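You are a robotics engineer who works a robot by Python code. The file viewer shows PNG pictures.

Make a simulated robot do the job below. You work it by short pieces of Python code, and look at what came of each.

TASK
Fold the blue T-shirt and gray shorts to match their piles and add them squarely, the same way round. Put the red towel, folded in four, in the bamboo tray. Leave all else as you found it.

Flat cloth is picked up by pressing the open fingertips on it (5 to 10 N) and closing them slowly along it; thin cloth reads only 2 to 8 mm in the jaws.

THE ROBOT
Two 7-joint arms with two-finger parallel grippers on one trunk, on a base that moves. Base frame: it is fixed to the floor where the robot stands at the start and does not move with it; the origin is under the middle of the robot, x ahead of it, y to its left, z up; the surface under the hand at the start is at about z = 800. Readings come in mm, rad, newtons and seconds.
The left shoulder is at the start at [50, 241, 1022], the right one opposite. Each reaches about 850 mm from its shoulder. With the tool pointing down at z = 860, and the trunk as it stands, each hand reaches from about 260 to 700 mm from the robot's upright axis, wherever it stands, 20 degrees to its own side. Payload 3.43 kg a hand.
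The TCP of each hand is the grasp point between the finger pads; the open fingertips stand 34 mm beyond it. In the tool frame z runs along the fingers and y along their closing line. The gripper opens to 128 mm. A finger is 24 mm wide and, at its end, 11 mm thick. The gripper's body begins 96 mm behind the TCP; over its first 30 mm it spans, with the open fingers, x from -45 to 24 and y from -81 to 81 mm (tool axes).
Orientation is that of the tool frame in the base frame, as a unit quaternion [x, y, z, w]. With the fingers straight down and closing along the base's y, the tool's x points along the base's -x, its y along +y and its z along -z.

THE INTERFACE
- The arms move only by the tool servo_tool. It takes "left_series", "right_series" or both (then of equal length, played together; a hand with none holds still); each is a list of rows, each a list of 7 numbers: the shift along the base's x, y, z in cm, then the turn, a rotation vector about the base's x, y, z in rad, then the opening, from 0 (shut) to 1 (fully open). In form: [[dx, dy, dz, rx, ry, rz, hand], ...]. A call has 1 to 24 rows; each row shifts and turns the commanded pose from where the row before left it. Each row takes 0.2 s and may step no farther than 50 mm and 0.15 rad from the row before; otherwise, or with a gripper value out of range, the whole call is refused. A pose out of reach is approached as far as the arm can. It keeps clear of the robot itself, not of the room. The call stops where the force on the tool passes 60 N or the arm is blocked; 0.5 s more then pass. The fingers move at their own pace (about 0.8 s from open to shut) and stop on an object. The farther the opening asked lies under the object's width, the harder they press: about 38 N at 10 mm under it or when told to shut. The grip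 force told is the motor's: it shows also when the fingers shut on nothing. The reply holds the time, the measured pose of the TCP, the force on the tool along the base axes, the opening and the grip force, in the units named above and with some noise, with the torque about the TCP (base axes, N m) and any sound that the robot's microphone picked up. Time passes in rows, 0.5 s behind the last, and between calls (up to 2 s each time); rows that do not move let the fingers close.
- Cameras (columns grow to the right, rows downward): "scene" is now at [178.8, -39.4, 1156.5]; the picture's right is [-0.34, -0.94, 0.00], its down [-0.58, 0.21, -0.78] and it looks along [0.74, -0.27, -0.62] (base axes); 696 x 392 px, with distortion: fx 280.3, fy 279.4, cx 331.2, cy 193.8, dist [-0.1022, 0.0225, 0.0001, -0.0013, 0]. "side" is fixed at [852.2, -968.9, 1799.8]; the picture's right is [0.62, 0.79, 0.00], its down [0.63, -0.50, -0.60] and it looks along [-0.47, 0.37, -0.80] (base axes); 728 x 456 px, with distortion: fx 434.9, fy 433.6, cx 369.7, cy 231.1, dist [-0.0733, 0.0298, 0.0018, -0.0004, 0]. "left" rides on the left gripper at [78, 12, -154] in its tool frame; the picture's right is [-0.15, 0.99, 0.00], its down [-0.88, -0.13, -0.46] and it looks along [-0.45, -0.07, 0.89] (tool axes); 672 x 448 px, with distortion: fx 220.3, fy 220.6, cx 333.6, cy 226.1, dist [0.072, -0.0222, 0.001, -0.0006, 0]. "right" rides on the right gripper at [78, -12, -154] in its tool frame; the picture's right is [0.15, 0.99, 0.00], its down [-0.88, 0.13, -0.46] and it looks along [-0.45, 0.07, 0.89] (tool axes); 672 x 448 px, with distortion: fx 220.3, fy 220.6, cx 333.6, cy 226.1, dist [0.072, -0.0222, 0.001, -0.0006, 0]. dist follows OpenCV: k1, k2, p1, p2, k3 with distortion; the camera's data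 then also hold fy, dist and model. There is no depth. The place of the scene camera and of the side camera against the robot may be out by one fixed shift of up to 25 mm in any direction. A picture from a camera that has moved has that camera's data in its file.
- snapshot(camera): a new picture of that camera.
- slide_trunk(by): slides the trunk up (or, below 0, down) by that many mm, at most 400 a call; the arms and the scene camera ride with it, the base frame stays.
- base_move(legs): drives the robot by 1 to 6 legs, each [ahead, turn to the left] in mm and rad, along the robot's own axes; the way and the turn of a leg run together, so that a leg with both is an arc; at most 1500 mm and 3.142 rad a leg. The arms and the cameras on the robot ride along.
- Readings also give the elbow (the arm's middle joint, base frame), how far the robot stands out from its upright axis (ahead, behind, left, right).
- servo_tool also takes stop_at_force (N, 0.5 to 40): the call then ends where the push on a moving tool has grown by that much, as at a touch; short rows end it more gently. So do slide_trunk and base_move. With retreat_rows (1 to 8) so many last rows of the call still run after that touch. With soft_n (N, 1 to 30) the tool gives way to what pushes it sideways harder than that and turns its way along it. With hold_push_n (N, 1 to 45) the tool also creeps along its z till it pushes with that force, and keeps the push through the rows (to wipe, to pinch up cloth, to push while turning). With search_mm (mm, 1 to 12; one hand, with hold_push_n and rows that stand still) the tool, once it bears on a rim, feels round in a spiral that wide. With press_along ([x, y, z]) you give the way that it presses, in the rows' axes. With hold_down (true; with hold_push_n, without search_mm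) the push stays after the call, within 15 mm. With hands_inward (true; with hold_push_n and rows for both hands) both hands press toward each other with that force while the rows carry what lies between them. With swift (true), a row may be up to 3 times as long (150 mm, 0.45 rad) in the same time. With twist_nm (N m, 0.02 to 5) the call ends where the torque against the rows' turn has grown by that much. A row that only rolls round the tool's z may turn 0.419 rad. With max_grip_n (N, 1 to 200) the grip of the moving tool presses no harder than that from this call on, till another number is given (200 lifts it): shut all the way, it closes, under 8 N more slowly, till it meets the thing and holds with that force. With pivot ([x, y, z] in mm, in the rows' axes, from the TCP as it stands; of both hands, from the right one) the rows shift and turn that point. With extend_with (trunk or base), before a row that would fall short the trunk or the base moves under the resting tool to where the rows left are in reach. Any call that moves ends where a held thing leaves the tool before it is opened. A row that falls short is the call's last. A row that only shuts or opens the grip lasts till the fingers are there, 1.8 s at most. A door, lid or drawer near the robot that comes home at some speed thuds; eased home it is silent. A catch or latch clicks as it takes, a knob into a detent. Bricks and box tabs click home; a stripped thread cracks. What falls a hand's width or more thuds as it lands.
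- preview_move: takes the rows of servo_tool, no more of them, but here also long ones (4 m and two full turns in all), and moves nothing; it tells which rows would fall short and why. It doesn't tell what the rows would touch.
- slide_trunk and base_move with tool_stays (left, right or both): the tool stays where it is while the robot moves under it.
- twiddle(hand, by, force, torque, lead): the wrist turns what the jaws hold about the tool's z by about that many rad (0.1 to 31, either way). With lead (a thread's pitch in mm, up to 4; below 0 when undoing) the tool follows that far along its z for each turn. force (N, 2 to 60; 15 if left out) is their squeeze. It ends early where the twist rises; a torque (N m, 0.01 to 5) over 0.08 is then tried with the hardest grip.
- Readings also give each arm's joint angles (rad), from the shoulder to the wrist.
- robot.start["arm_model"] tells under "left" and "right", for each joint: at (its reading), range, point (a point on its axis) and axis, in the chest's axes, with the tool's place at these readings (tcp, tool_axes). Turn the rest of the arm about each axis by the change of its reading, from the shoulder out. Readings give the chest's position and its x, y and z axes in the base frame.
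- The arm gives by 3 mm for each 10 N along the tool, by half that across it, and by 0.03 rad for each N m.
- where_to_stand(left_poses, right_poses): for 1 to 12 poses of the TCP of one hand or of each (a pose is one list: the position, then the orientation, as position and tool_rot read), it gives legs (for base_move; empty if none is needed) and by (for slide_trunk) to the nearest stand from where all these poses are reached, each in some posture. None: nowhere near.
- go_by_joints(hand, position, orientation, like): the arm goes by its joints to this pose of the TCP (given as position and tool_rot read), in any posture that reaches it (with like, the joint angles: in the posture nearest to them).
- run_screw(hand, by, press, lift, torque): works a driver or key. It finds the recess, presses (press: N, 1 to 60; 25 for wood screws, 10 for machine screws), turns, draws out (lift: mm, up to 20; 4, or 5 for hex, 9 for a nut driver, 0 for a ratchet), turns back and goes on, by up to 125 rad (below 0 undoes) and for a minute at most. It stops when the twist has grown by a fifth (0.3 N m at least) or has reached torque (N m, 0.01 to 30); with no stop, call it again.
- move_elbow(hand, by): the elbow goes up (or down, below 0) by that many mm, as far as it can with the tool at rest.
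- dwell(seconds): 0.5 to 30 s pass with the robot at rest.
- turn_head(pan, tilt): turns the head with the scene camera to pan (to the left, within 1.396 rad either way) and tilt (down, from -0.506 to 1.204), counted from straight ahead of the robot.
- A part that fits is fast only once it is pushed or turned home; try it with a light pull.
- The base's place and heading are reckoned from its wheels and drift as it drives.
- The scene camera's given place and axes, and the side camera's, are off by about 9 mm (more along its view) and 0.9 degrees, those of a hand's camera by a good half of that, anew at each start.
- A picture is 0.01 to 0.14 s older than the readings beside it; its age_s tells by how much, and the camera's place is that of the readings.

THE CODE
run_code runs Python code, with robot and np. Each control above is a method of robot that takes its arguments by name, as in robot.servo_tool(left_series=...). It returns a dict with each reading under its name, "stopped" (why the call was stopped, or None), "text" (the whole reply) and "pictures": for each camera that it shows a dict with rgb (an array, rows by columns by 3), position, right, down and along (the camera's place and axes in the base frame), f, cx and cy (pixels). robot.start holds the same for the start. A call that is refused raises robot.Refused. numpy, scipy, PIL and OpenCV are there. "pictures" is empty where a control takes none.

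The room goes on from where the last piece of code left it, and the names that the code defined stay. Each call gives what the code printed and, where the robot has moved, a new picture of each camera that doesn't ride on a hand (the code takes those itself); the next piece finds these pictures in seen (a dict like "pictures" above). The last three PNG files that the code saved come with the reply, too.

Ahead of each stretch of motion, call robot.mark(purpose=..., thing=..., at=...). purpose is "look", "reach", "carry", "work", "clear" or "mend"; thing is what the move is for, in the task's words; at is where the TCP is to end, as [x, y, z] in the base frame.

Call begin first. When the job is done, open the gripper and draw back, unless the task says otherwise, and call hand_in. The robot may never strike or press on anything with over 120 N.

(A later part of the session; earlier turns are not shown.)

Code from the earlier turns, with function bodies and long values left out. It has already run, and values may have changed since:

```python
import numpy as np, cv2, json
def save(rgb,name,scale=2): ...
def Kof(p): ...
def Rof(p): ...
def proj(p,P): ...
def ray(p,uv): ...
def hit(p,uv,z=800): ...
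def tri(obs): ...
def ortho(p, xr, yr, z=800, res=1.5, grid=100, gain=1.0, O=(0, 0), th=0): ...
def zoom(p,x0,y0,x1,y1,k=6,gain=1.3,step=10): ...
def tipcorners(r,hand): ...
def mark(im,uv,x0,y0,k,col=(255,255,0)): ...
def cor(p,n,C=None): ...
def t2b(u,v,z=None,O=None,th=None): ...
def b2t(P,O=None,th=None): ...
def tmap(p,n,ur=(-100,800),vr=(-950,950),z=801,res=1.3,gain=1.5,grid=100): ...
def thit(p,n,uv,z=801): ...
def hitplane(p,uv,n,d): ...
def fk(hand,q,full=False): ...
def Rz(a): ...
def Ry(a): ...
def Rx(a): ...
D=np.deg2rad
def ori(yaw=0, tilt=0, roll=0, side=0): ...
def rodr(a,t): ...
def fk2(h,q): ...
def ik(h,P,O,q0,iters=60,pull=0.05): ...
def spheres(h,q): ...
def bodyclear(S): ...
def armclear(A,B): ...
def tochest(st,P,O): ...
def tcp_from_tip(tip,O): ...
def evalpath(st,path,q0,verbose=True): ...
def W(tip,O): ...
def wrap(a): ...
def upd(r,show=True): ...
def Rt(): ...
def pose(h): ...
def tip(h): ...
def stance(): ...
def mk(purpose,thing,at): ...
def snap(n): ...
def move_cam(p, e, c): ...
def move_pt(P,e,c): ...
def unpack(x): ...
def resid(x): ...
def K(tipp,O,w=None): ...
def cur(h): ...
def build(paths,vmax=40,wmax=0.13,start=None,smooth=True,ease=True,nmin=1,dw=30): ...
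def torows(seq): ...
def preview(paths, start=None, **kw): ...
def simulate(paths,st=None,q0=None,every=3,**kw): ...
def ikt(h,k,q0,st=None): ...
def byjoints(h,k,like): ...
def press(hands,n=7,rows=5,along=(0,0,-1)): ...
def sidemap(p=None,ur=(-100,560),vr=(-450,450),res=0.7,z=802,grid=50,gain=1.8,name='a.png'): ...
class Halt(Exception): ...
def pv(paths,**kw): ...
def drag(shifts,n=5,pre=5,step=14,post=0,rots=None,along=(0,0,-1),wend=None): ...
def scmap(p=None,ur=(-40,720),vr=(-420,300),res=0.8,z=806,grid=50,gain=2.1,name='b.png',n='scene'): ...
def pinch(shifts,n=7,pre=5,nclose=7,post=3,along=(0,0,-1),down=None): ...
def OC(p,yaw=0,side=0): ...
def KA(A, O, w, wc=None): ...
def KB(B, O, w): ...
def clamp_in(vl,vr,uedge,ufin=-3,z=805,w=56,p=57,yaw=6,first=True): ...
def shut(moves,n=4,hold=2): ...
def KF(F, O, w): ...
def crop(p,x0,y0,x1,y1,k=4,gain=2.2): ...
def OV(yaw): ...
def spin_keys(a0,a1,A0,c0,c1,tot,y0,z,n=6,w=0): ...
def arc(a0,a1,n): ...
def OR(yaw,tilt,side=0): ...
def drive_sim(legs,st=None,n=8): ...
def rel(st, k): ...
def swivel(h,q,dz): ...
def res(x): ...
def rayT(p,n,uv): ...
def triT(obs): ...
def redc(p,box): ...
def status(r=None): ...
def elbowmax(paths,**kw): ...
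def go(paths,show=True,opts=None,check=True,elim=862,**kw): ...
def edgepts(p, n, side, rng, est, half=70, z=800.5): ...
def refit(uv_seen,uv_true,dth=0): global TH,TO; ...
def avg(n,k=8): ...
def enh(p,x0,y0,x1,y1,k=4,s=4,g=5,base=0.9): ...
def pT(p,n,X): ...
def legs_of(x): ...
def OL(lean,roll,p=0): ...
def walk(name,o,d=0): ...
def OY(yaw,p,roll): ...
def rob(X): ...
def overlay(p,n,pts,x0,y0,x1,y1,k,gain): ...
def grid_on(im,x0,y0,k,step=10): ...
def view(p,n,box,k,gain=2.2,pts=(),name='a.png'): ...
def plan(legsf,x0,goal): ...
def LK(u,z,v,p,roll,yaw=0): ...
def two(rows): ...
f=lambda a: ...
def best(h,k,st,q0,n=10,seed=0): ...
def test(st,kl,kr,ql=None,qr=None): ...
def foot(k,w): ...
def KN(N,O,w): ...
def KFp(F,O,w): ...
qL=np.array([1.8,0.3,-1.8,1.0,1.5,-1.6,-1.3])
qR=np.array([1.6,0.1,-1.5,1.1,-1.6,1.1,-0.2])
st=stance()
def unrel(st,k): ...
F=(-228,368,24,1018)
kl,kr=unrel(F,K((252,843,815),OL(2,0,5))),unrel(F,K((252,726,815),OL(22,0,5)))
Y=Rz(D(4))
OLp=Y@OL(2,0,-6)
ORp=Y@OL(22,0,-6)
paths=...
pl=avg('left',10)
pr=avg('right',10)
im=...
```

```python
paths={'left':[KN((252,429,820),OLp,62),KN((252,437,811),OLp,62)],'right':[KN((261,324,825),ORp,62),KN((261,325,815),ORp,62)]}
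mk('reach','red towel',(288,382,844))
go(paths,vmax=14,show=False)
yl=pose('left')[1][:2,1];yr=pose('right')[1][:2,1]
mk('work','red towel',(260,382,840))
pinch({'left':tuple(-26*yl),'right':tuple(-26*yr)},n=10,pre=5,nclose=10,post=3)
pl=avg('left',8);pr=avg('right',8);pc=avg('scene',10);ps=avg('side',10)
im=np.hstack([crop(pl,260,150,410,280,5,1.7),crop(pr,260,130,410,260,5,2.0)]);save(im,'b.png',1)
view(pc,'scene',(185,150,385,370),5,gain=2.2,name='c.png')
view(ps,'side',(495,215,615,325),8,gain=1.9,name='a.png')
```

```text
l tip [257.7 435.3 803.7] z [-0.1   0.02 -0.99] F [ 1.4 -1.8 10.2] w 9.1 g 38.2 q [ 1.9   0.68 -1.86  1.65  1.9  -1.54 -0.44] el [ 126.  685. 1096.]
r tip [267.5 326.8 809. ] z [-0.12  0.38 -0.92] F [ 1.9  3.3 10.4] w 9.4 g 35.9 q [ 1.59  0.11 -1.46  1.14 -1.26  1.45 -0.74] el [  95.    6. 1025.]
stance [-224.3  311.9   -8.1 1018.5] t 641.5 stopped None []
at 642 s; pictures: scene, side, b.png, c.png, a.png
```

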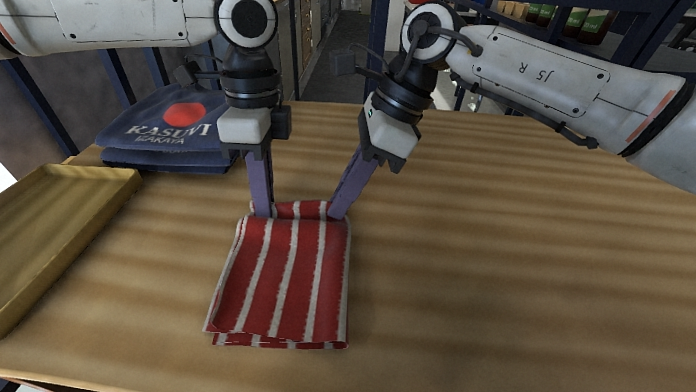

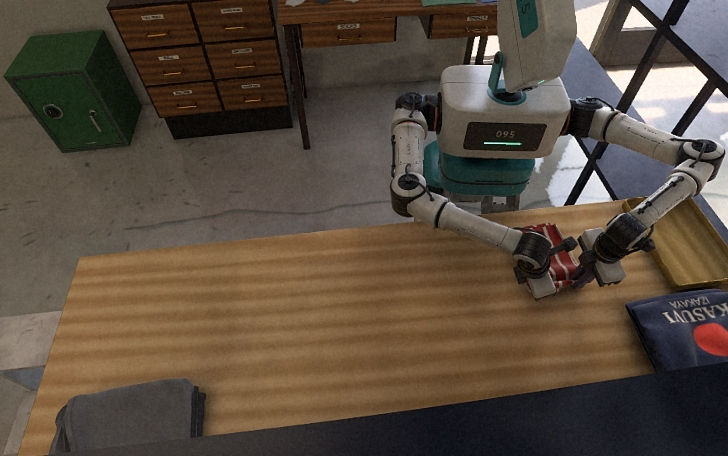

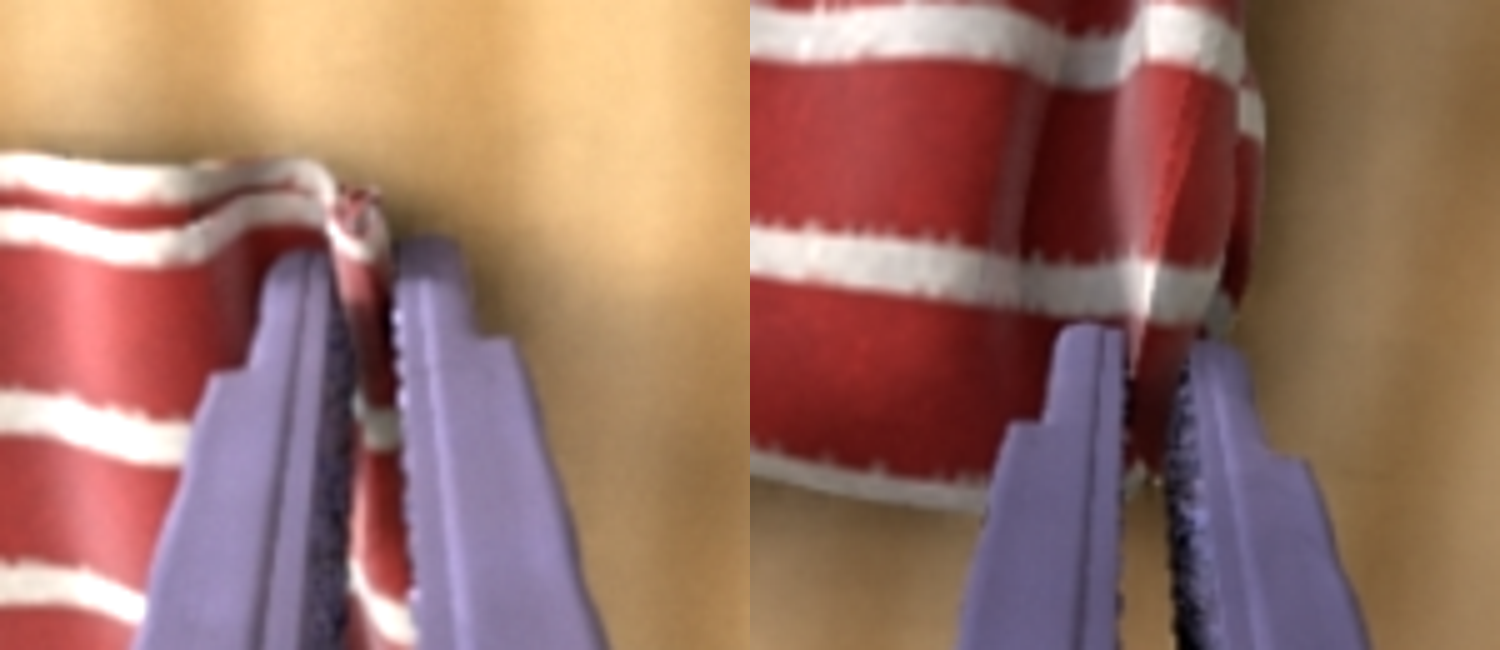

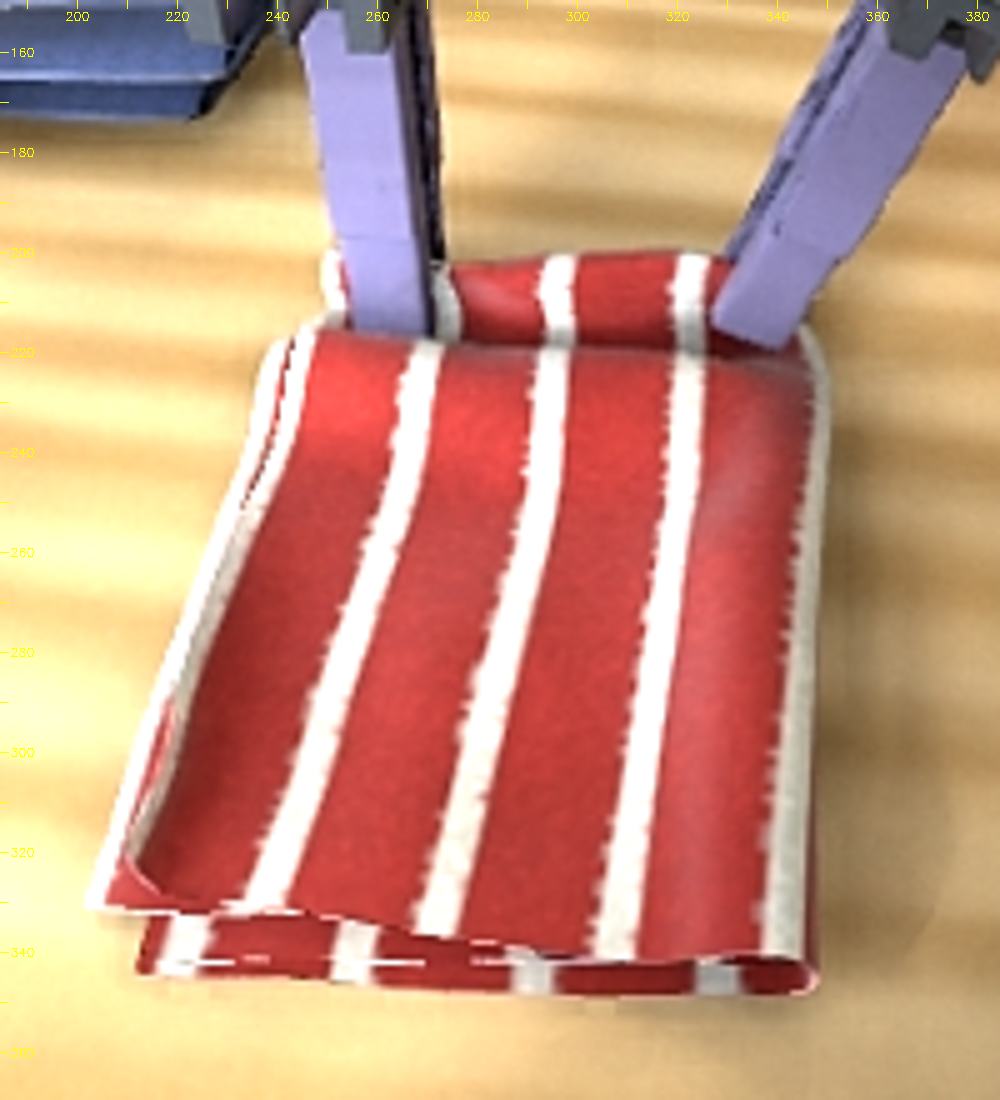

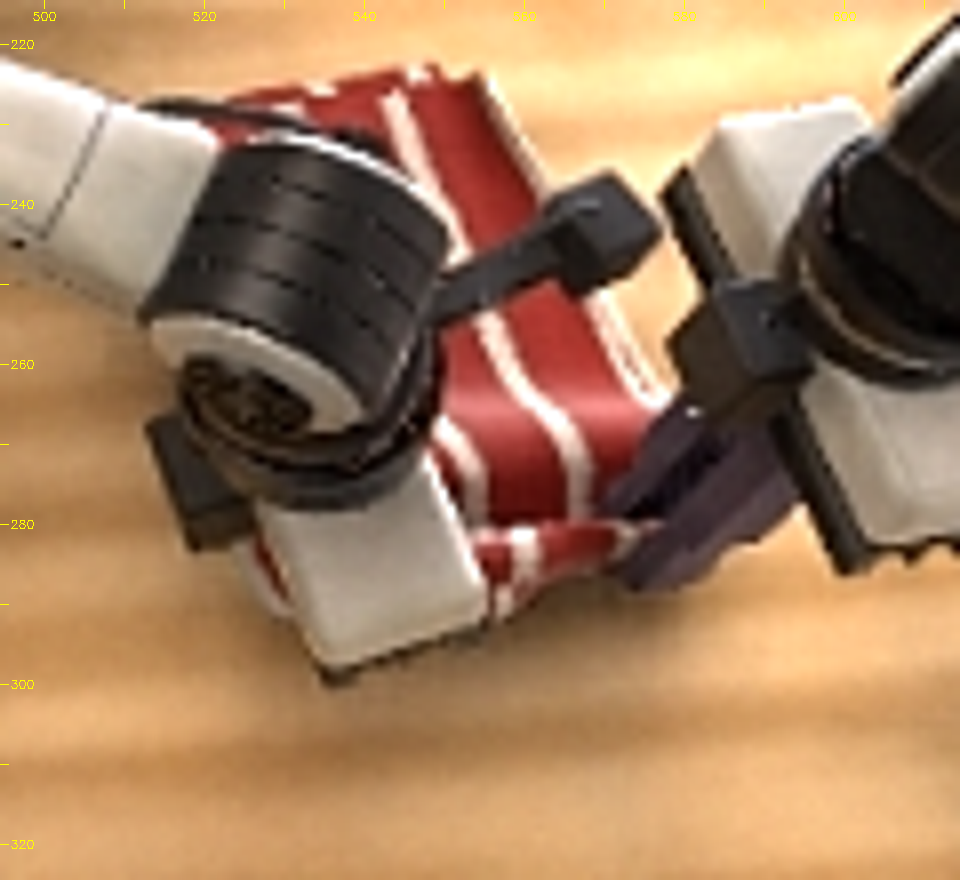

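```python
pl=avg('left',24);pr=avg('right',24);pc=avg('scene',24);ps=avg('side',24)
for uv in[(342,136),(350,137),(357,139)]: print(uv,triT([(pr,'right',uv),(pc,'scene',(296,200.5))]))
print('bottom edge?',thit(pr,'right',[(362,152),(361,138)],804).round())
view(pr,'right',(305,70,395,235),6,gain=2.3,name='a.png')
view(pl,'left',(300,165,360,235),14,gain=1.6,name='b.png')
view(pc,'scene',(228,185,360,250),9,gain=2.0,name='c.png')
```

```text
(342, 136) (array([260. , 383.4, 831.3]), [0.7, 0.7])
(350, 137) (array([265.9, 385.3, 825.7]), [0.4, 0.4])
(357, 139) (array([271.6, 386.8, 820.2]), [0.6, 0.6])
bottom edge? [[278. 381. 804.]
 [275. 393. 804.]]
at 642 s; pictures: a.png, b.png, c.png
```

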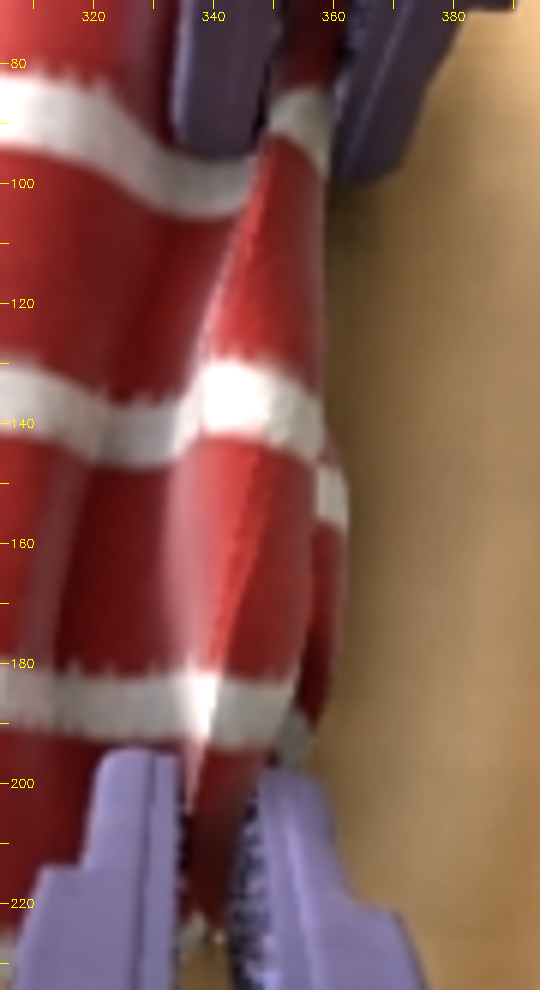

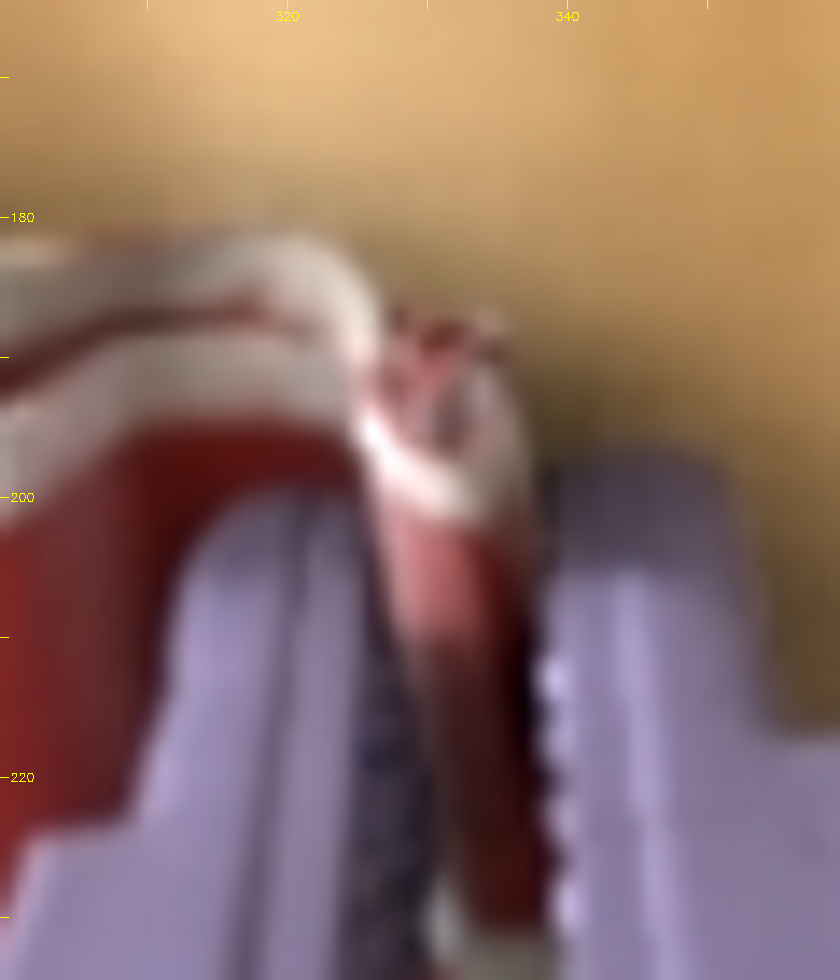

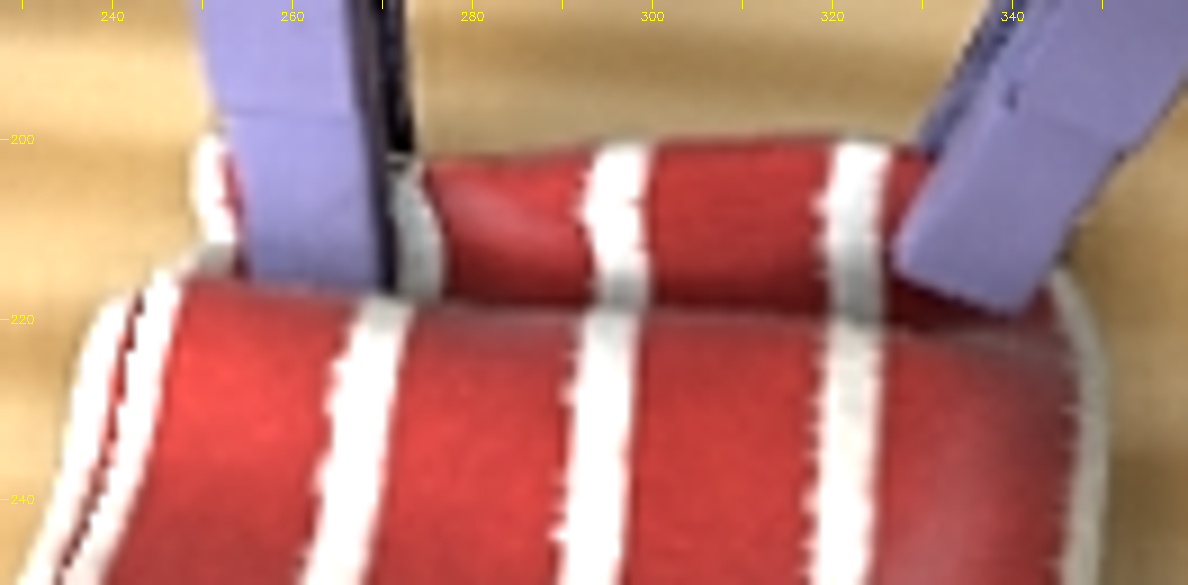

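```python
tl,tr=tip('left'),tip('right');Ol,Or=pose('left')[1],pose('right')[1]
Nl=tl-Ol[:,1]*4.5;Nr=tr-Or[:,1]*4.5
paths={'left':[KN(Nl+[0,0,9],Y@OL(2,0,-3),30),KN(Nl+[0,0,14],Y@OL(2,0,0),58),KN(Nl+[-6,0,50],Y@OL(2,0,4),58)],
       'right':[KN(Nr+[0,0,9],Y@OL(22,0,-3),30),KN(Nr+[0,0,14],Y@OL(22,0,0),58),KN(Nr+[-6,0,50],Y@OL(22,0,4),58)]}
mk('mend','red towel',(280,382,890))
go(paths,vmax=16,dw=18)
pl=avg('left',8);pr=avg('right',8);pc=avg('scene',12);ps=avg('side',10)
im=np.hstack([tmap(pl,'left',(30,350),(280,500),z=808,res=0.35,gain=1.7,grid=20),tmap(pr,'right',(30,350),(260,480),z=808,res=0.35,gain=2.0,grid=20)]);save(im,'b.png',1)
view(pc,'scene',(185,150,385,370),5,gain=2.2,name='c.png')
```

```text
rows 7
l tip [274.8 438.6 850.9] z [ 0.06  0.05 -1.  ] F [-0.2 -0.2 -2.1] w 58.4 g 0.1 q [ 2.    0.69 -1.82  1.73  1.82 -1.57 -0.36] el [ 116.  690. 1119.]
r tip [285.3 326.6 855.6] z [ 0.04  0.37 -0.93] F [-1.5  0.5 -0.4] w 57.7 g 0.1 q [ 1.68  0.14 -1.44  1.24 -1.33  1.41 -0.69] el [  91.   -4. 1055.]
stance [-224.3  311.9   -8.1 1018.5] t 643.3 stopped None []
at 643 s; pictures: scene, side, b.png, c.png
```

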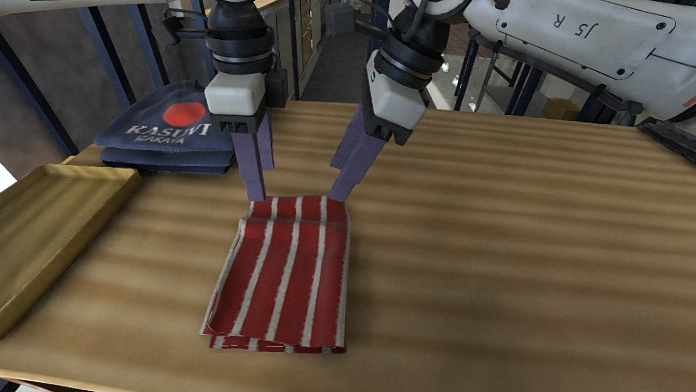

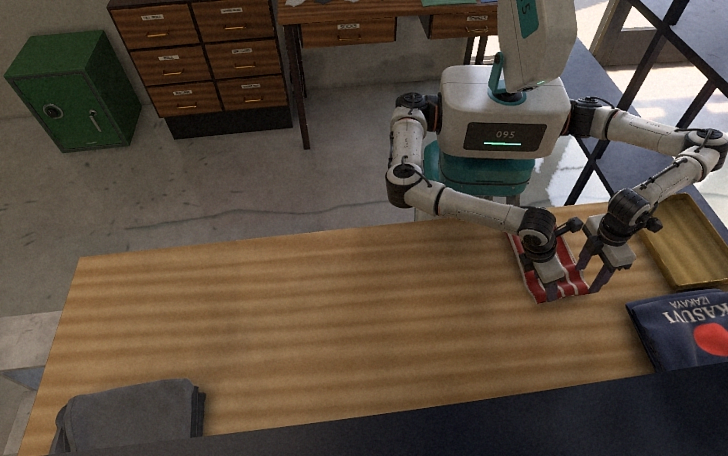

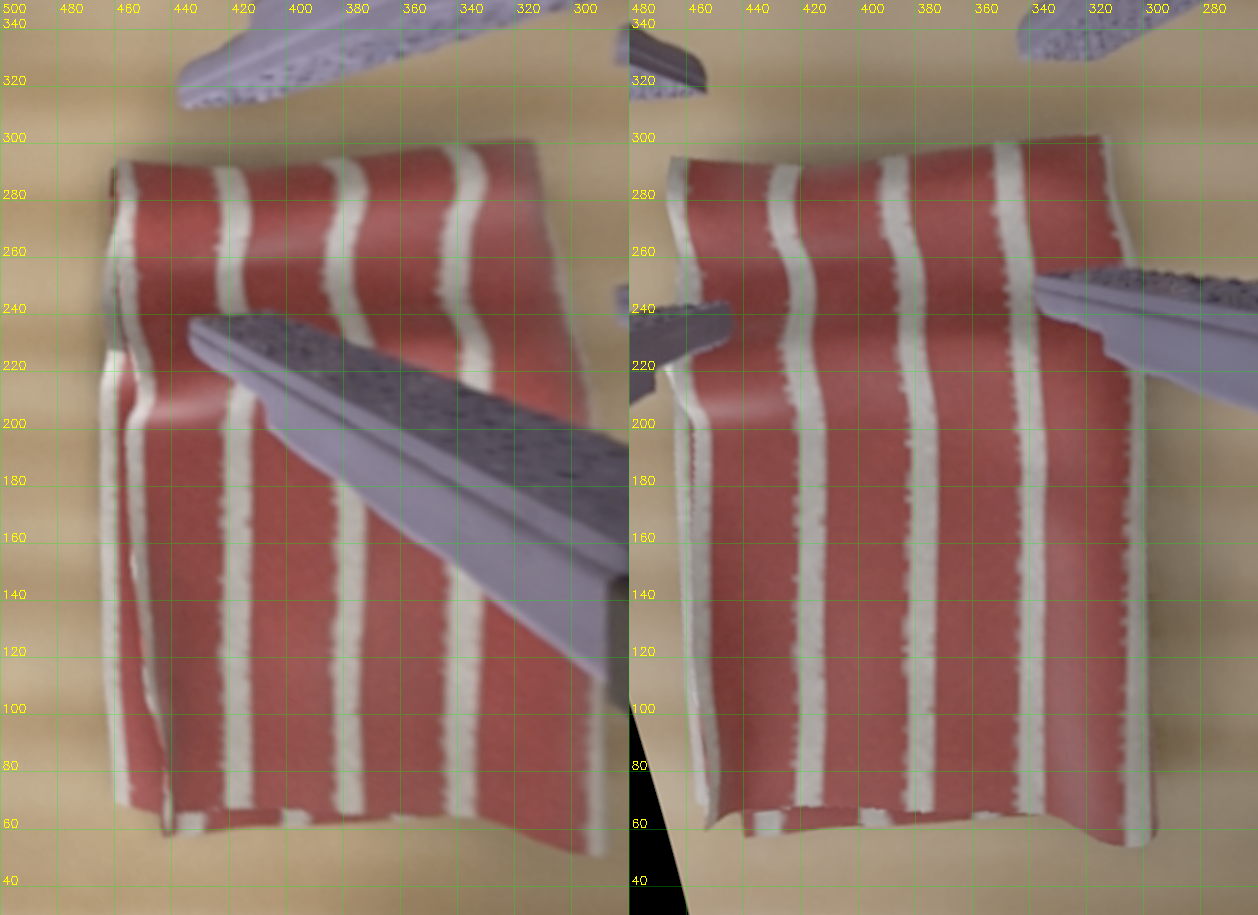

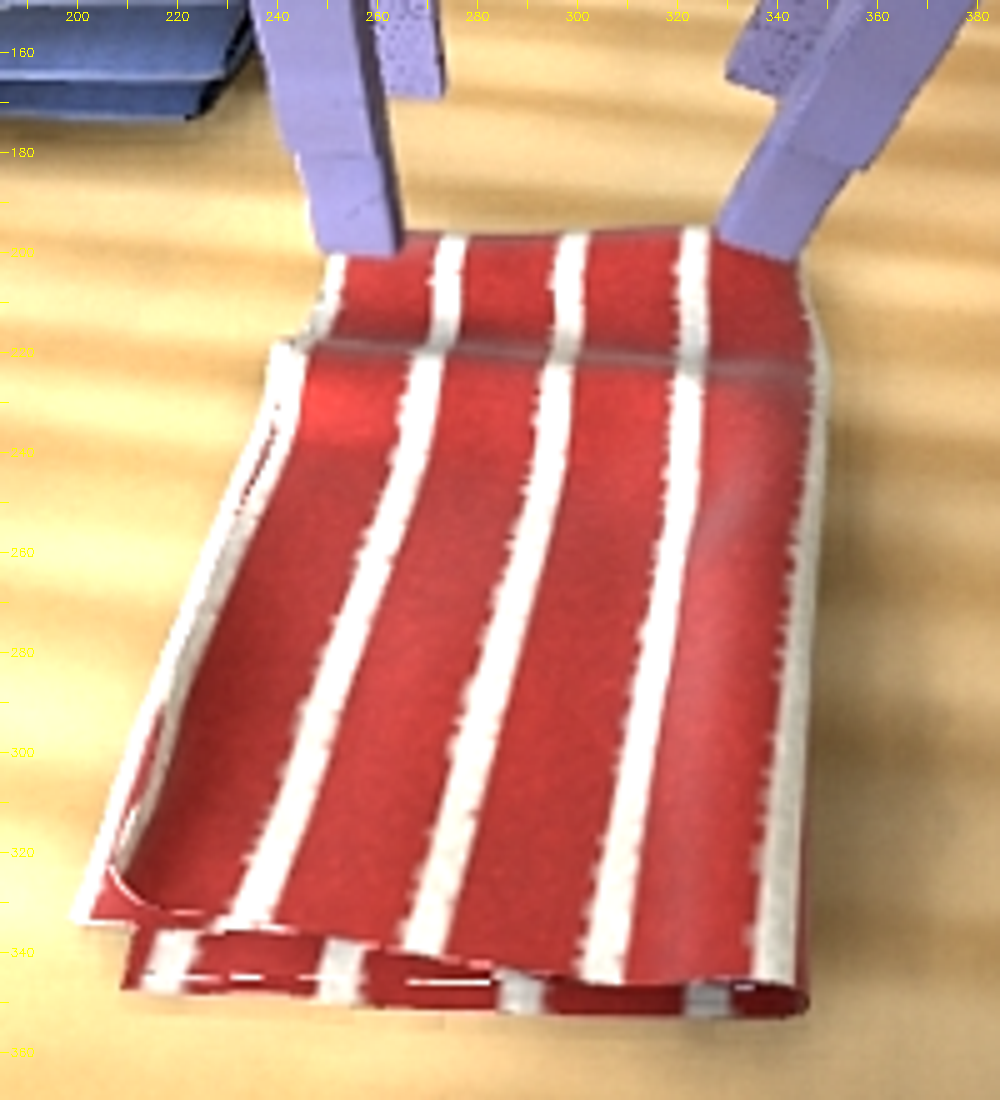

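```python
Y0=np.eye(3)
pd={'left':[K((190,428,850),OL(0,0,0),50),K((148,425,812),OL(0,0,0),50),K((51,425,812),OL(0,0,0),50),K((45,425,860),OL(0,0,0),60)],
    'right':[K((195,322,852),OL(18,0,0),50),K((148,322,816),OL(18,0,0),50),K((51,322,816),OL(18,0,0),50),K((45,322,860),OL(18,0,0),60)]}
q=simulate(pd,every=3);pv(pd)
for st in[(-490,200,35,1018),(-480,215,36,1018),(-500,230,32,1018)]:
    for p_ in(45,52):
        for u_ in(-38,-15):
            print(p_,u_,end=' ');test(st,K((u_,430,792),OL(0,0,p_)),K((u_,318,792),OL(20,0,p_)),np.array([1.9,0.2,-1.9,1.9,1.6,-1.0,-0.5]),np.array([1.7,0.8,-1.5,2.1,-1.7,1.2,0.3]))
```

```text
0 l e=0/0.00 q=[ 2.   0.7 -1.8  1.7  1.8 -1.6 -0.4] el=[ 115.  690. 1117.] body=171 | r e=0/0.00 q=[ 1.7  0.2 -1.5  1.3 -1.3  1.4 -0.7] el=[  91.   -5. 1056.] body=113 arms=27
3 l e=0/0.00 q=[ 2.   0.8 -1.7  2.   1.9 -1.6 -0.2] el=[ 100.  716. 1112.] body=170 | r e=0/0.00 q=[ 1.7  0.3 -1.5  1.6 -1.3  1.4 -0.3] el=[  79.  -38. 1073.] body=126 arms=18
6 l e=0/0.00 q=[ 2.   0.8 -1.7  2.4  1.9 -1.5  0.1] el=[  97.  725. 1102.] body=78 | r e=0/0.00 q=[ 1.7  0.3 -1.6  2.  -1.4  1.3 -0. ] el=[  70.  -61. 1071.] body=97 arms=15
9 l e=0/0.00 q=[ 2.1  0.8 -1.6  2.4  2.1 -1.5  0.2] el=[  88.  723. 1129.] body=28 | r e=0/0.00 q=[ 1.9  0.4 -1.5  2.2 -1.3  1.3  0.1] el=[  61.  -61. 1103.] body=49 arms=15
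9 every row is in reach
45 -38 (-490, 200, 35, 1018) L q=[ 1.6  0.4 -1.7  2.   0.8 -1.1 -0.3] el=[-400.  674. 1025.] body=142 | R none arms None
45 -15 (-490, 200, 35, 1018) L q=[ 1.6  0.3 -1.7  1.9  0.8 -1.1 -0.4] el=[-389.  665. 1022.] body=136 | R none arms None
52 -38 (-490, 200, 35, 1018) L q=[ 1.5  0.4 -1.7  2.1  0.6 -1.1 -0.2] el=[-410.  681. 1002.] body=143 | R none arms None
52 -15 (-490, 200, 35, 1018) L q=[ 1.5  0.4 -1.7  2.   0.6 -1.1 -0.2] el=[-400.  673. 1001.] body=141 | R none arms None
45 -38 (-480, 215, 36, 1018) L q=[ 1.6  0.3 -1.7  2.   0.8 -1.1 -0.3] el=[-387.  682. 1029.] body=136 | R none arms None
45 -15 (-480, 215, 36, 1018) L q=[ 1.6  0.3 -1.7  1.9  0.8 -1.1 -0.3] el=[-377.  674. 1025.] body=131 | R none arms None
52 -38 (-480, 215, 36, 1018) L q=[ 1.5  0.4 -1.7  2.1  0.5 -1.1 -0.2] el=[-397.  689. 1005.] body=127 | R none arms None
52 -15 (-480, 215, 36, 1018) L q=[ 1.5  0.3 -1.7  2.   0.6 -1.1 -0.2] el=[-387.  681. 1003.] body=136 | R none arms None
45 -38 (-500, 230, 32, 1018) L q=[ 1.6  0.3 -1.7  2.   0.8 -1.1 -0.2] el=[-374.  689. 1031.] body=136 | R none arms None
45 -15 (-500, 230, 32, 1018) L q=[ 1.6  0.3 -1.7  1.9  0.8 -1.1 -0.3] el=[-366.  681. 1027.] body=131 | R none arms None
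52 -38 (-500, 230, 32, 1018) L q=[ 1.5  0.4 -1.8  2.1  0.5 -1.2 -0.1] el=[-382.  696. 1007.] body=132 | R none arms None
52 -15 (-500, 230, 32, 1018) L q=[ 1.5  0.3 -1.7  2.   0.6 -1.1 -0.2] el=[-374.  688. 1005.] body=136 | R none arms None
at 643 s; pictures: scene, side
```

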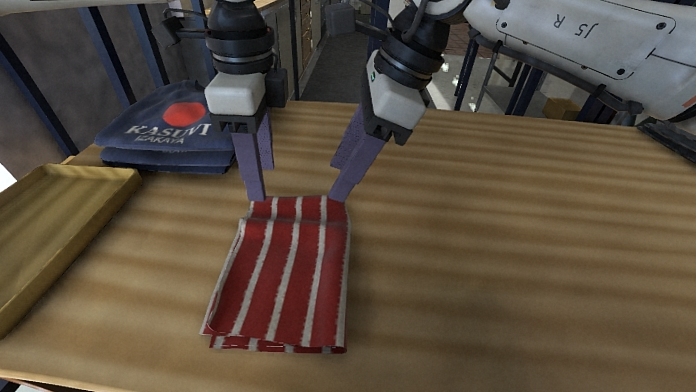

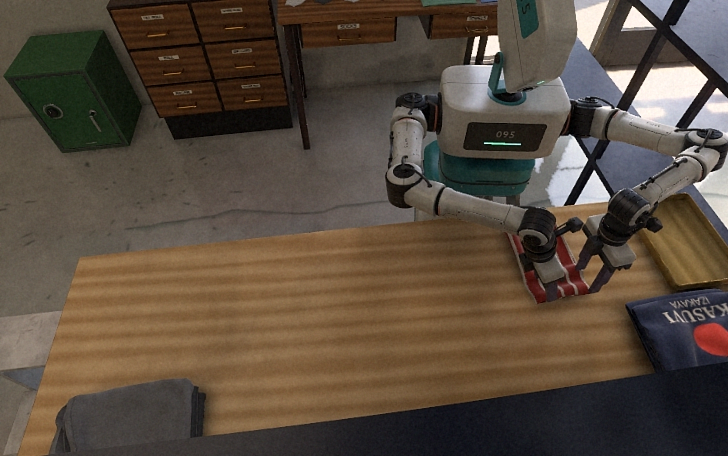

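```python
qLc=np.array([1.6,0.3,-1.7,1.9,0.8,-1.1,-0.4]);qRc=np.array([1.5,0.9,-1.5,2.2,-1.9,1.0,0.3])
for st in[(-560,170,33,1018),(-570,200,26,1018),(-550,230,22,1018),(-540,260,15,1018),(-590,150,33,1018)]:
    for p_ in(45,):
        for u_ in(-38,):
            print(p_,u_,end=' ');test(st,K((u_,430,792),OL(0,0,p_)),K((u_,318,792),OL(20,0,p_)),qLc,qRc)
```

```text
45 -38 (-560, 170, 33, 1018) L q=[ 1.4  0.4 -1.5  1.7  0.8 -1.1 -0.6] el=[-449.  634.  982.] body=138 | R q=[ 1.7  0.7 -1.9  2.3 -2.5  1.5  0.6] el=[ -78.  -32. 1041.] body=134 arms 31
45 -38 (-570, 200, 26, 1018) L q=[ 1.5  0.4 -1.6  1.8  0.8 -1.2 -0.5] el=[-419.  663.  985.] body=146 | R q=[ 1.6  0.7 -1.8  2.2 -2.5  1.4  0.4] el=[-114.  -50. 1031.] body=144 arms 31
45 -38 (-550, 230, 22, 1018) L q=[ 1.5  0.5 -1.6  2.   0.7 -1.2 -0.3] el=[-376.  692.  990.] body=152 | R q=[ 1.6  0.7 -1.8  2.3 -2.5  1.4  0.4] el=[-112.  -50. 1029.] body=122 arms 31
45 -38 (-540, 260, 15, 1018) L q=[ 1.5  0.5 -1.6  2.1  0.7 -1.4 -0.2] el=[-325.  715.  998.] body=157 | R q=[ 1.6  0.6 -1.8  2.3 -2.5  1.4  0.4] el=[-135.  -59. 1023.] body=118 arms 31
45 -38 (-590, 150, 33, 1018) L q=[ 1.4  0.3 -1.5  1.6  0.9 -1.  -0.7] el=[-472.  607.  981.] body=134 | R q=[ 1.7  0.7 -1.8  2.2 -2.5  1.4  0.5] el=[-107.  -47. 1036.] body=169 arms 31
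at 643 s; pictures: none, as the robot has not moved
```

```python
Y=Rz(D(1))
paths={'left':[K((200,432,848),Y@OL(1,0,1),50),K((160,428,809),Y@OL(0,0,0),44)],'right':[K((205,326,852),Y@OL(21,0,1),50),K((160,324,813),Y@OL(20,0,0),44)]}
mk('reach','red towel',(160,376,845))
go(paths,vmax=32,show=False)
mk('work','red towel',(62,376,842))
drag({'left':(-99,0),'right':(-97,0)},n=6,pre=4,step=14,post=1)
pl=avg('left',8);pr=avg('right',8);ps=avg('side',10)
im=np.hstack([tmap(pl,'left',(-80,240),(280,500),z=806,res=0.35,gain=1.7,grid=20),tmap(pr,'right',(-80,240),(260,480),z=806,res=0.35,gain=2.0,grid=20)]);save(im,'b.png',1)
sidemap(ps,ur=(-100,300),vr=(200,550),res=0.4,name='a.png')
```

```text
l tip [ 62.7 427.9 804.6] z [ 0.01 -0.   -1.  ] F [ 2.5 -0.2  4.6] w 44.1 g 0.0 q [ 2.01  0.83 -1.76  2.48  1.86 -1.43  0.19] el [  95.  726. 1111.]
r tip [ 64.1 323.7 808.4] z [ 0.    0.35 -0.94] F [ 2.1 -0.2  5.9] w 43.8 g 0.0 q [ 1.66  0.37 -1.5   2.16 -1.47  1.26  0.08] el [  68.  -69. 1047.]
stance [-224.3  311.9   -8.1 1018.5] t 647.8 stopped None []
at 648 s; pictures: scene, side, b.png, a.png
```

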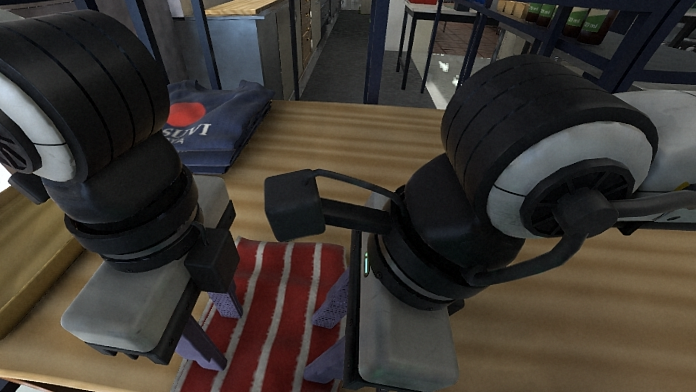

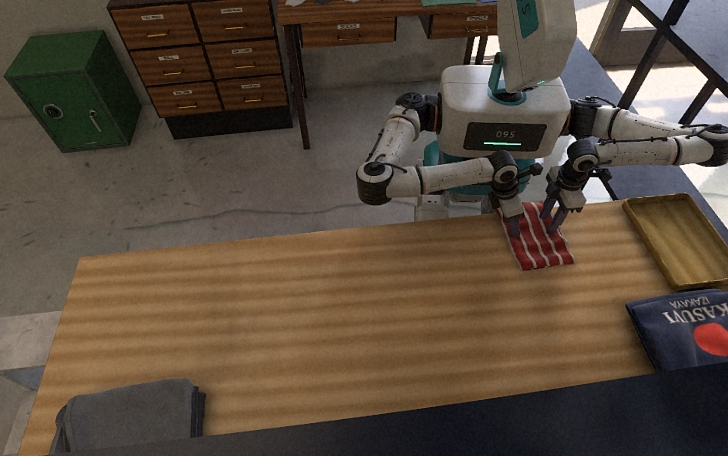

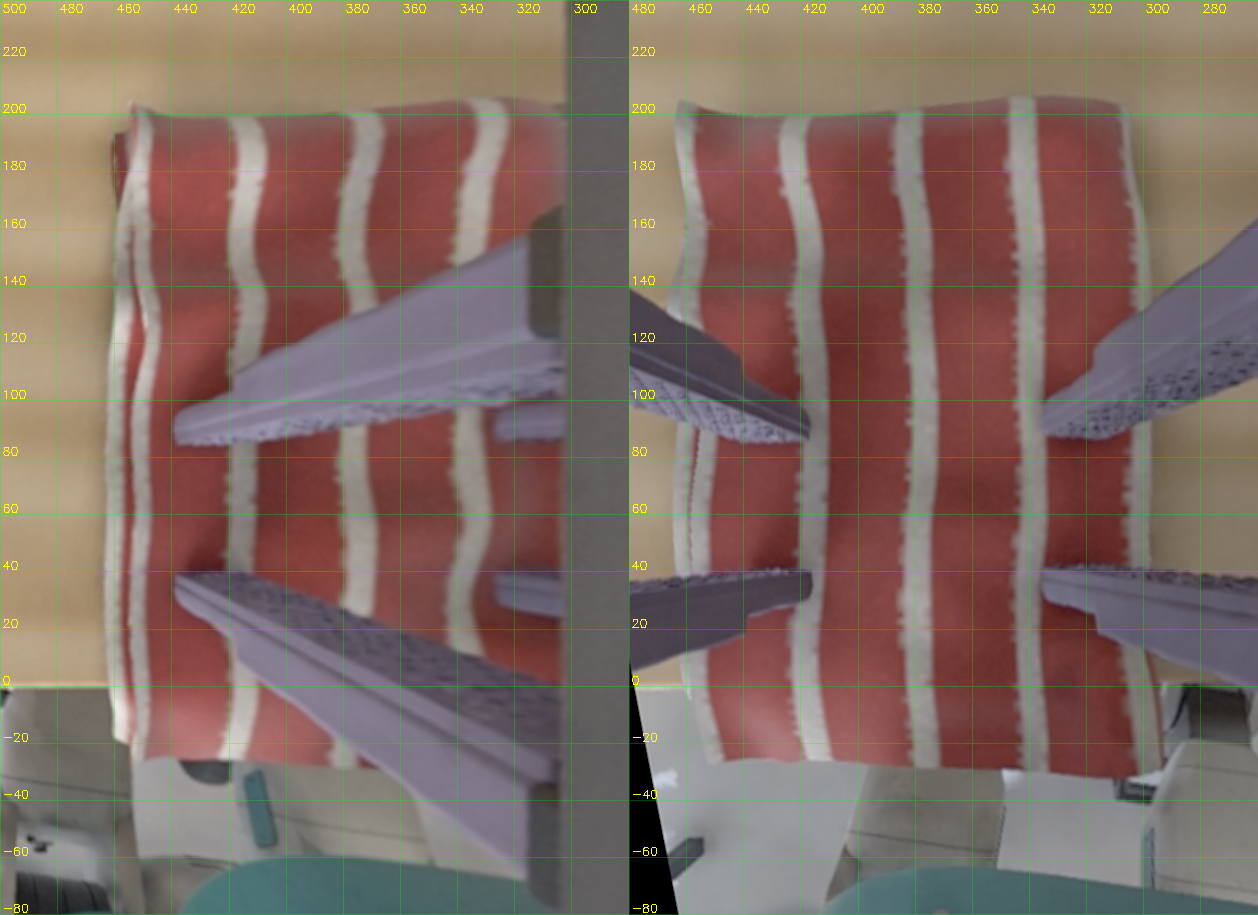

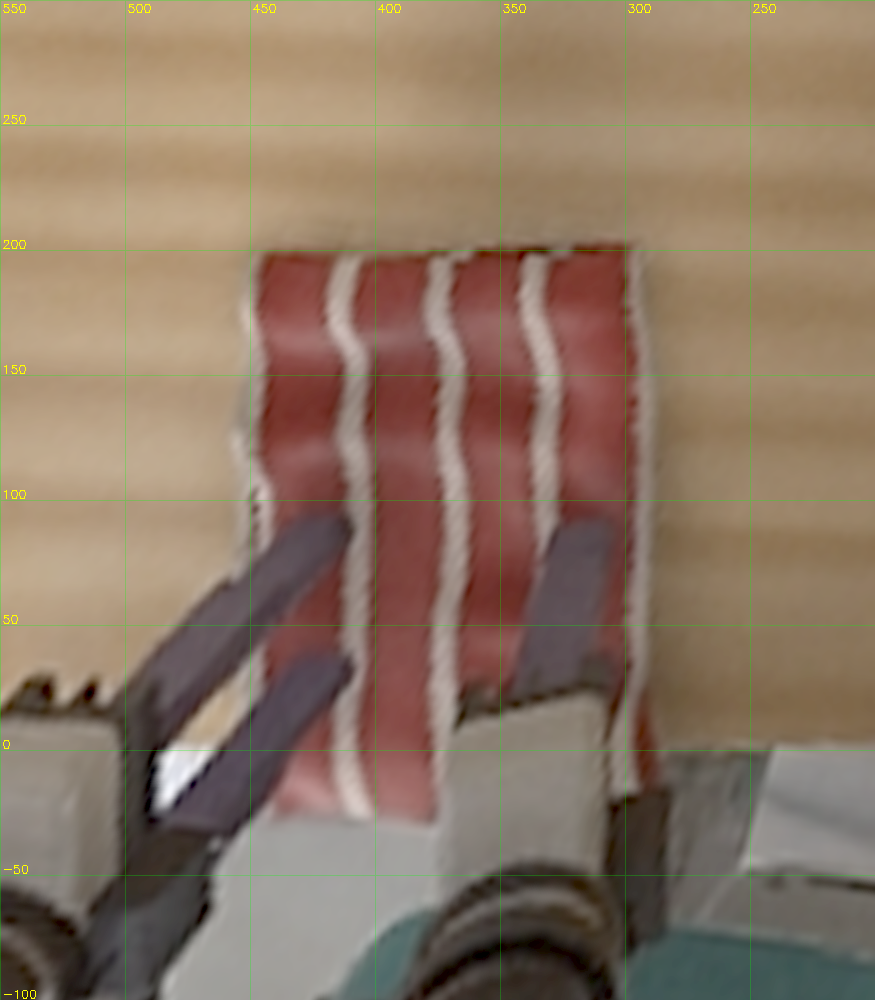

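```python
mk('clear','red towel',(90,376,890))
go({'left':[K((66,428,835),Y@OL(0,0,0),52),K((100,430,858),Y@OL(0,0,4),60)],'right':[K((68,322,838),Y@OL(20,0,0),52),K((102,318,860),Y@OL(20,0,4),60)]},vmax=25,show=False)
mk('reach','red towel',(-60,376,830))
legs=plan(lambda x:[[-130,D(x[0])],[x[1],D(x[2])]],[30,-240,3],(-570,178,26))
upd(robot.base_move(legs=legs))
upd(robot.turn_head(pan=-0.1,tilt=0.62),False)
pc=avg('scene',12);ps=avg('side',10);pl=avg('left',8);pr=avg('right',8)
save(np.clip(pc['rgb']*1.7,0,255),'a.png',2);save(np.hstack([np.clip(pl['rgb']*1.6,0,255),np.clip(pr['rgb']*1.8,0,255)]),'b.png',1)
```

```text
[[-130.0, 36.0], [-247.0, -2.0]]
[[-224.0, 312.0, -8.0], [-257.0, 314.0, 1.0], [-289.0, 311.0, 10.0], [-320.0, 303.0, 19.0], [-350.0, 290.0, 28.0], [-405.0, 261.0, 27.0], [-460.0, 233.0, 27.0], [-515.0, 205.0, 26.0], [-570.0, 178.0, 26.0]]
l tip [-359.   460.3  856.1] z [ 0.05  0.04 -1.  ] F [-0.9  0.1  1.1] w 58.1 g 0.0 q [ 2.09  0.84 -1.67  2.35  1.96 -1.55  0.09] el [-532.  703. 1127.]
r tip [-296.5  367.1  857.7] z [-0.14  0.31 -0.94] F [-1.6 -0.1  0.1] w 60.9 g 0.0 q [ 1.74  0.37 -1.41  2.05 -1.38  1.35 -0.04] el [-116.   22. 1071.]
stance [-563.7  182.1   24.5 1018.5] t 653.5 stopped None []
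at 655 s; pictures: scene, side, a.png, b.png
```

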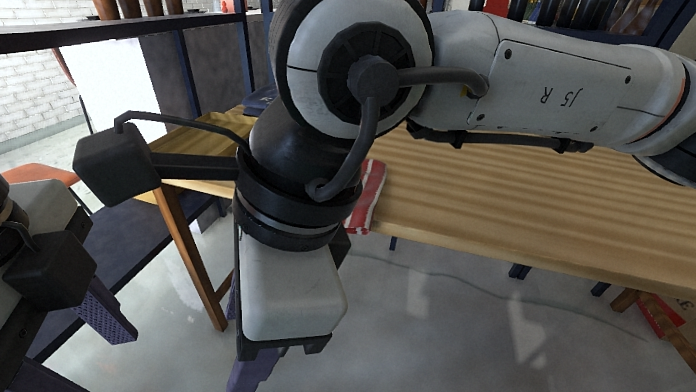

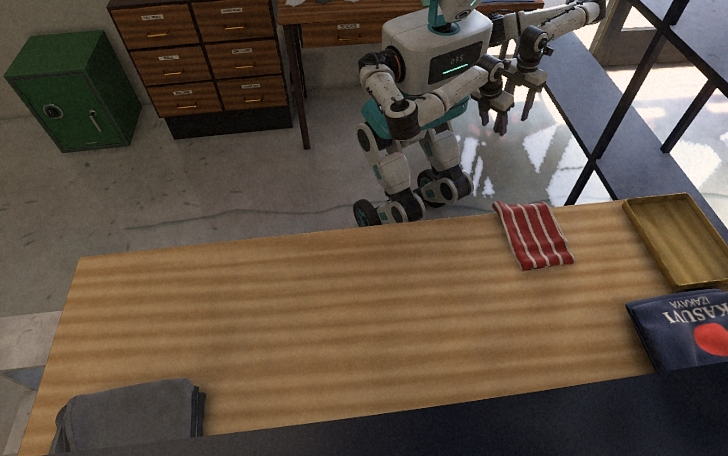

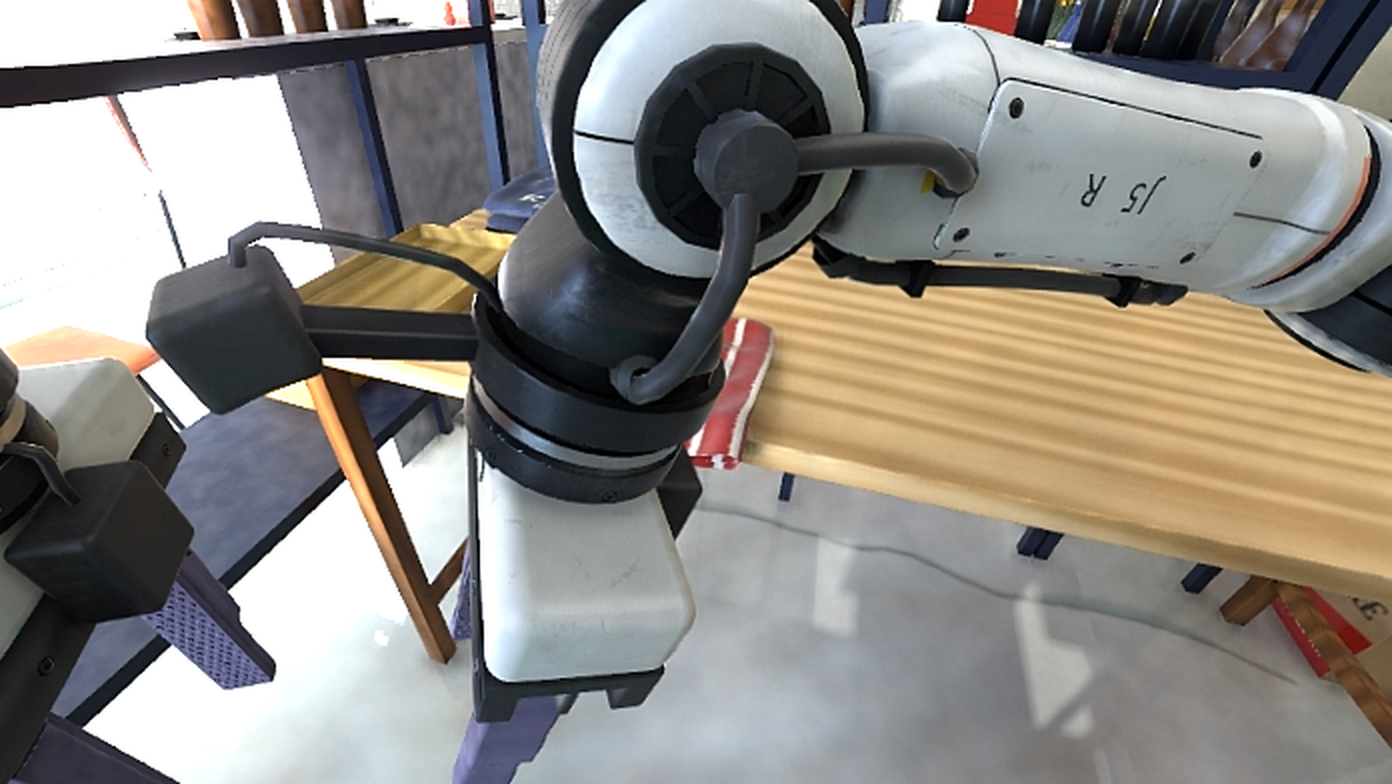

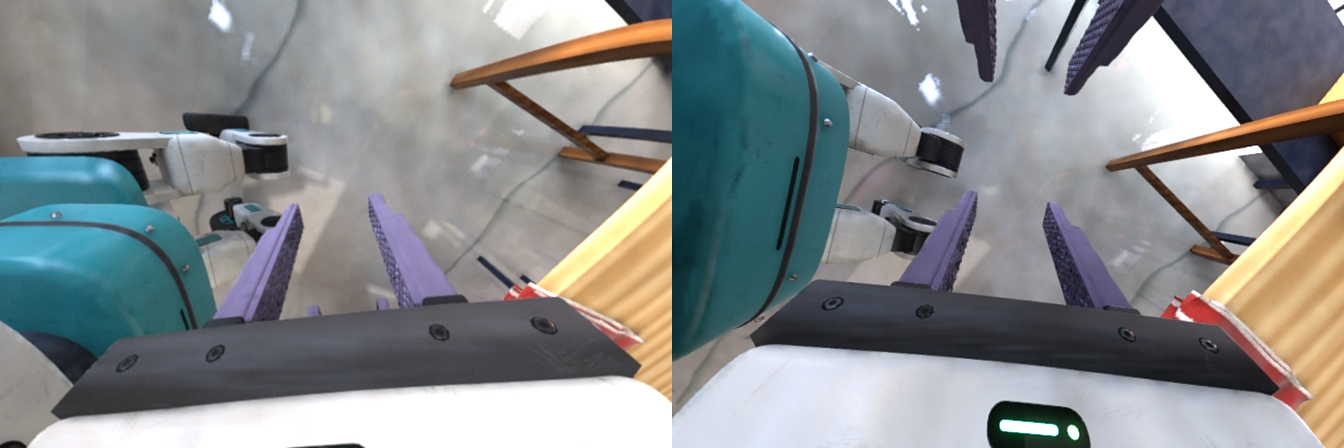

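```python
paths={'left':[K((-215,448,838),Rz(D(16))@OL(0,0,22),62),K((-80,428,815),OL(0,0,40),66)],
       'right':[K((-185,338,838),Rz(D(16))@OL(20,0,22),62),K((-80,318,815),OL(20,0,40),66)]}
simulate(paths,every=2);pv(paths)
```

```text
0 l e=0/0.00 q=[ 2.1  0.9 -1.7  2.4  2.  -1.6  0.1] el=[-535.  702. 1125.] body=73 | r e=0/0.00 q=[ 1.7  0.4 -1.4  2.  -1.4  1.3 -0. ] el=[-116.   22. 1074.] body=96 arms=28
2 l e=0/0.00 q=[ 2.   0.8 -1.7  2.3  1.8 -1.5 -0. ] el=[-504.  691. 1124.] body=101 | r e=0/0.00 q=[ 1.8  0.5 -1.5  2.1 -1.5  1.3  0.1] el=[-115.  -12. 1082.] body=98 arms=31
4 l e=0/0.00 q=[ 2.   0.6 -1.7  2.2  1.5 -1.4 -0.1] el=[-469.  677. 1115.] body=132 | r e=0/0.00 q=[ 1.8  0.6 -1.6  2.3 -1.8  1.3  0.2] el=[-116.  -44. 1082.] body=112 arms=33
6 l e=0/0.00 q=[ 1.8  0.6 -1.7  2.1  1.2 -1.2 -0.3] el=[-447.  672. 1089.] body=163 | r e=0/0.00 q=[ 1.8  0.6 -1.7  2.3 -2.1  1.4  0.4] el=[-115.  -47. 1078.] body=118 arms=32
8 l e=0/0.00 q=[ 1.7  0.6 -1.7  2.   1.  -1.1 -0.4] el=[-432.  667. 1061.] body=161 | r e=0/0.00 q=[ 1.8  0.6 -1.8  2.2 -2.3  1.4  0.5] el=[-113.  -38. 1071.] body=125 arms=29
8 every row is in reach
at 655 s; pictures: scene, side
```

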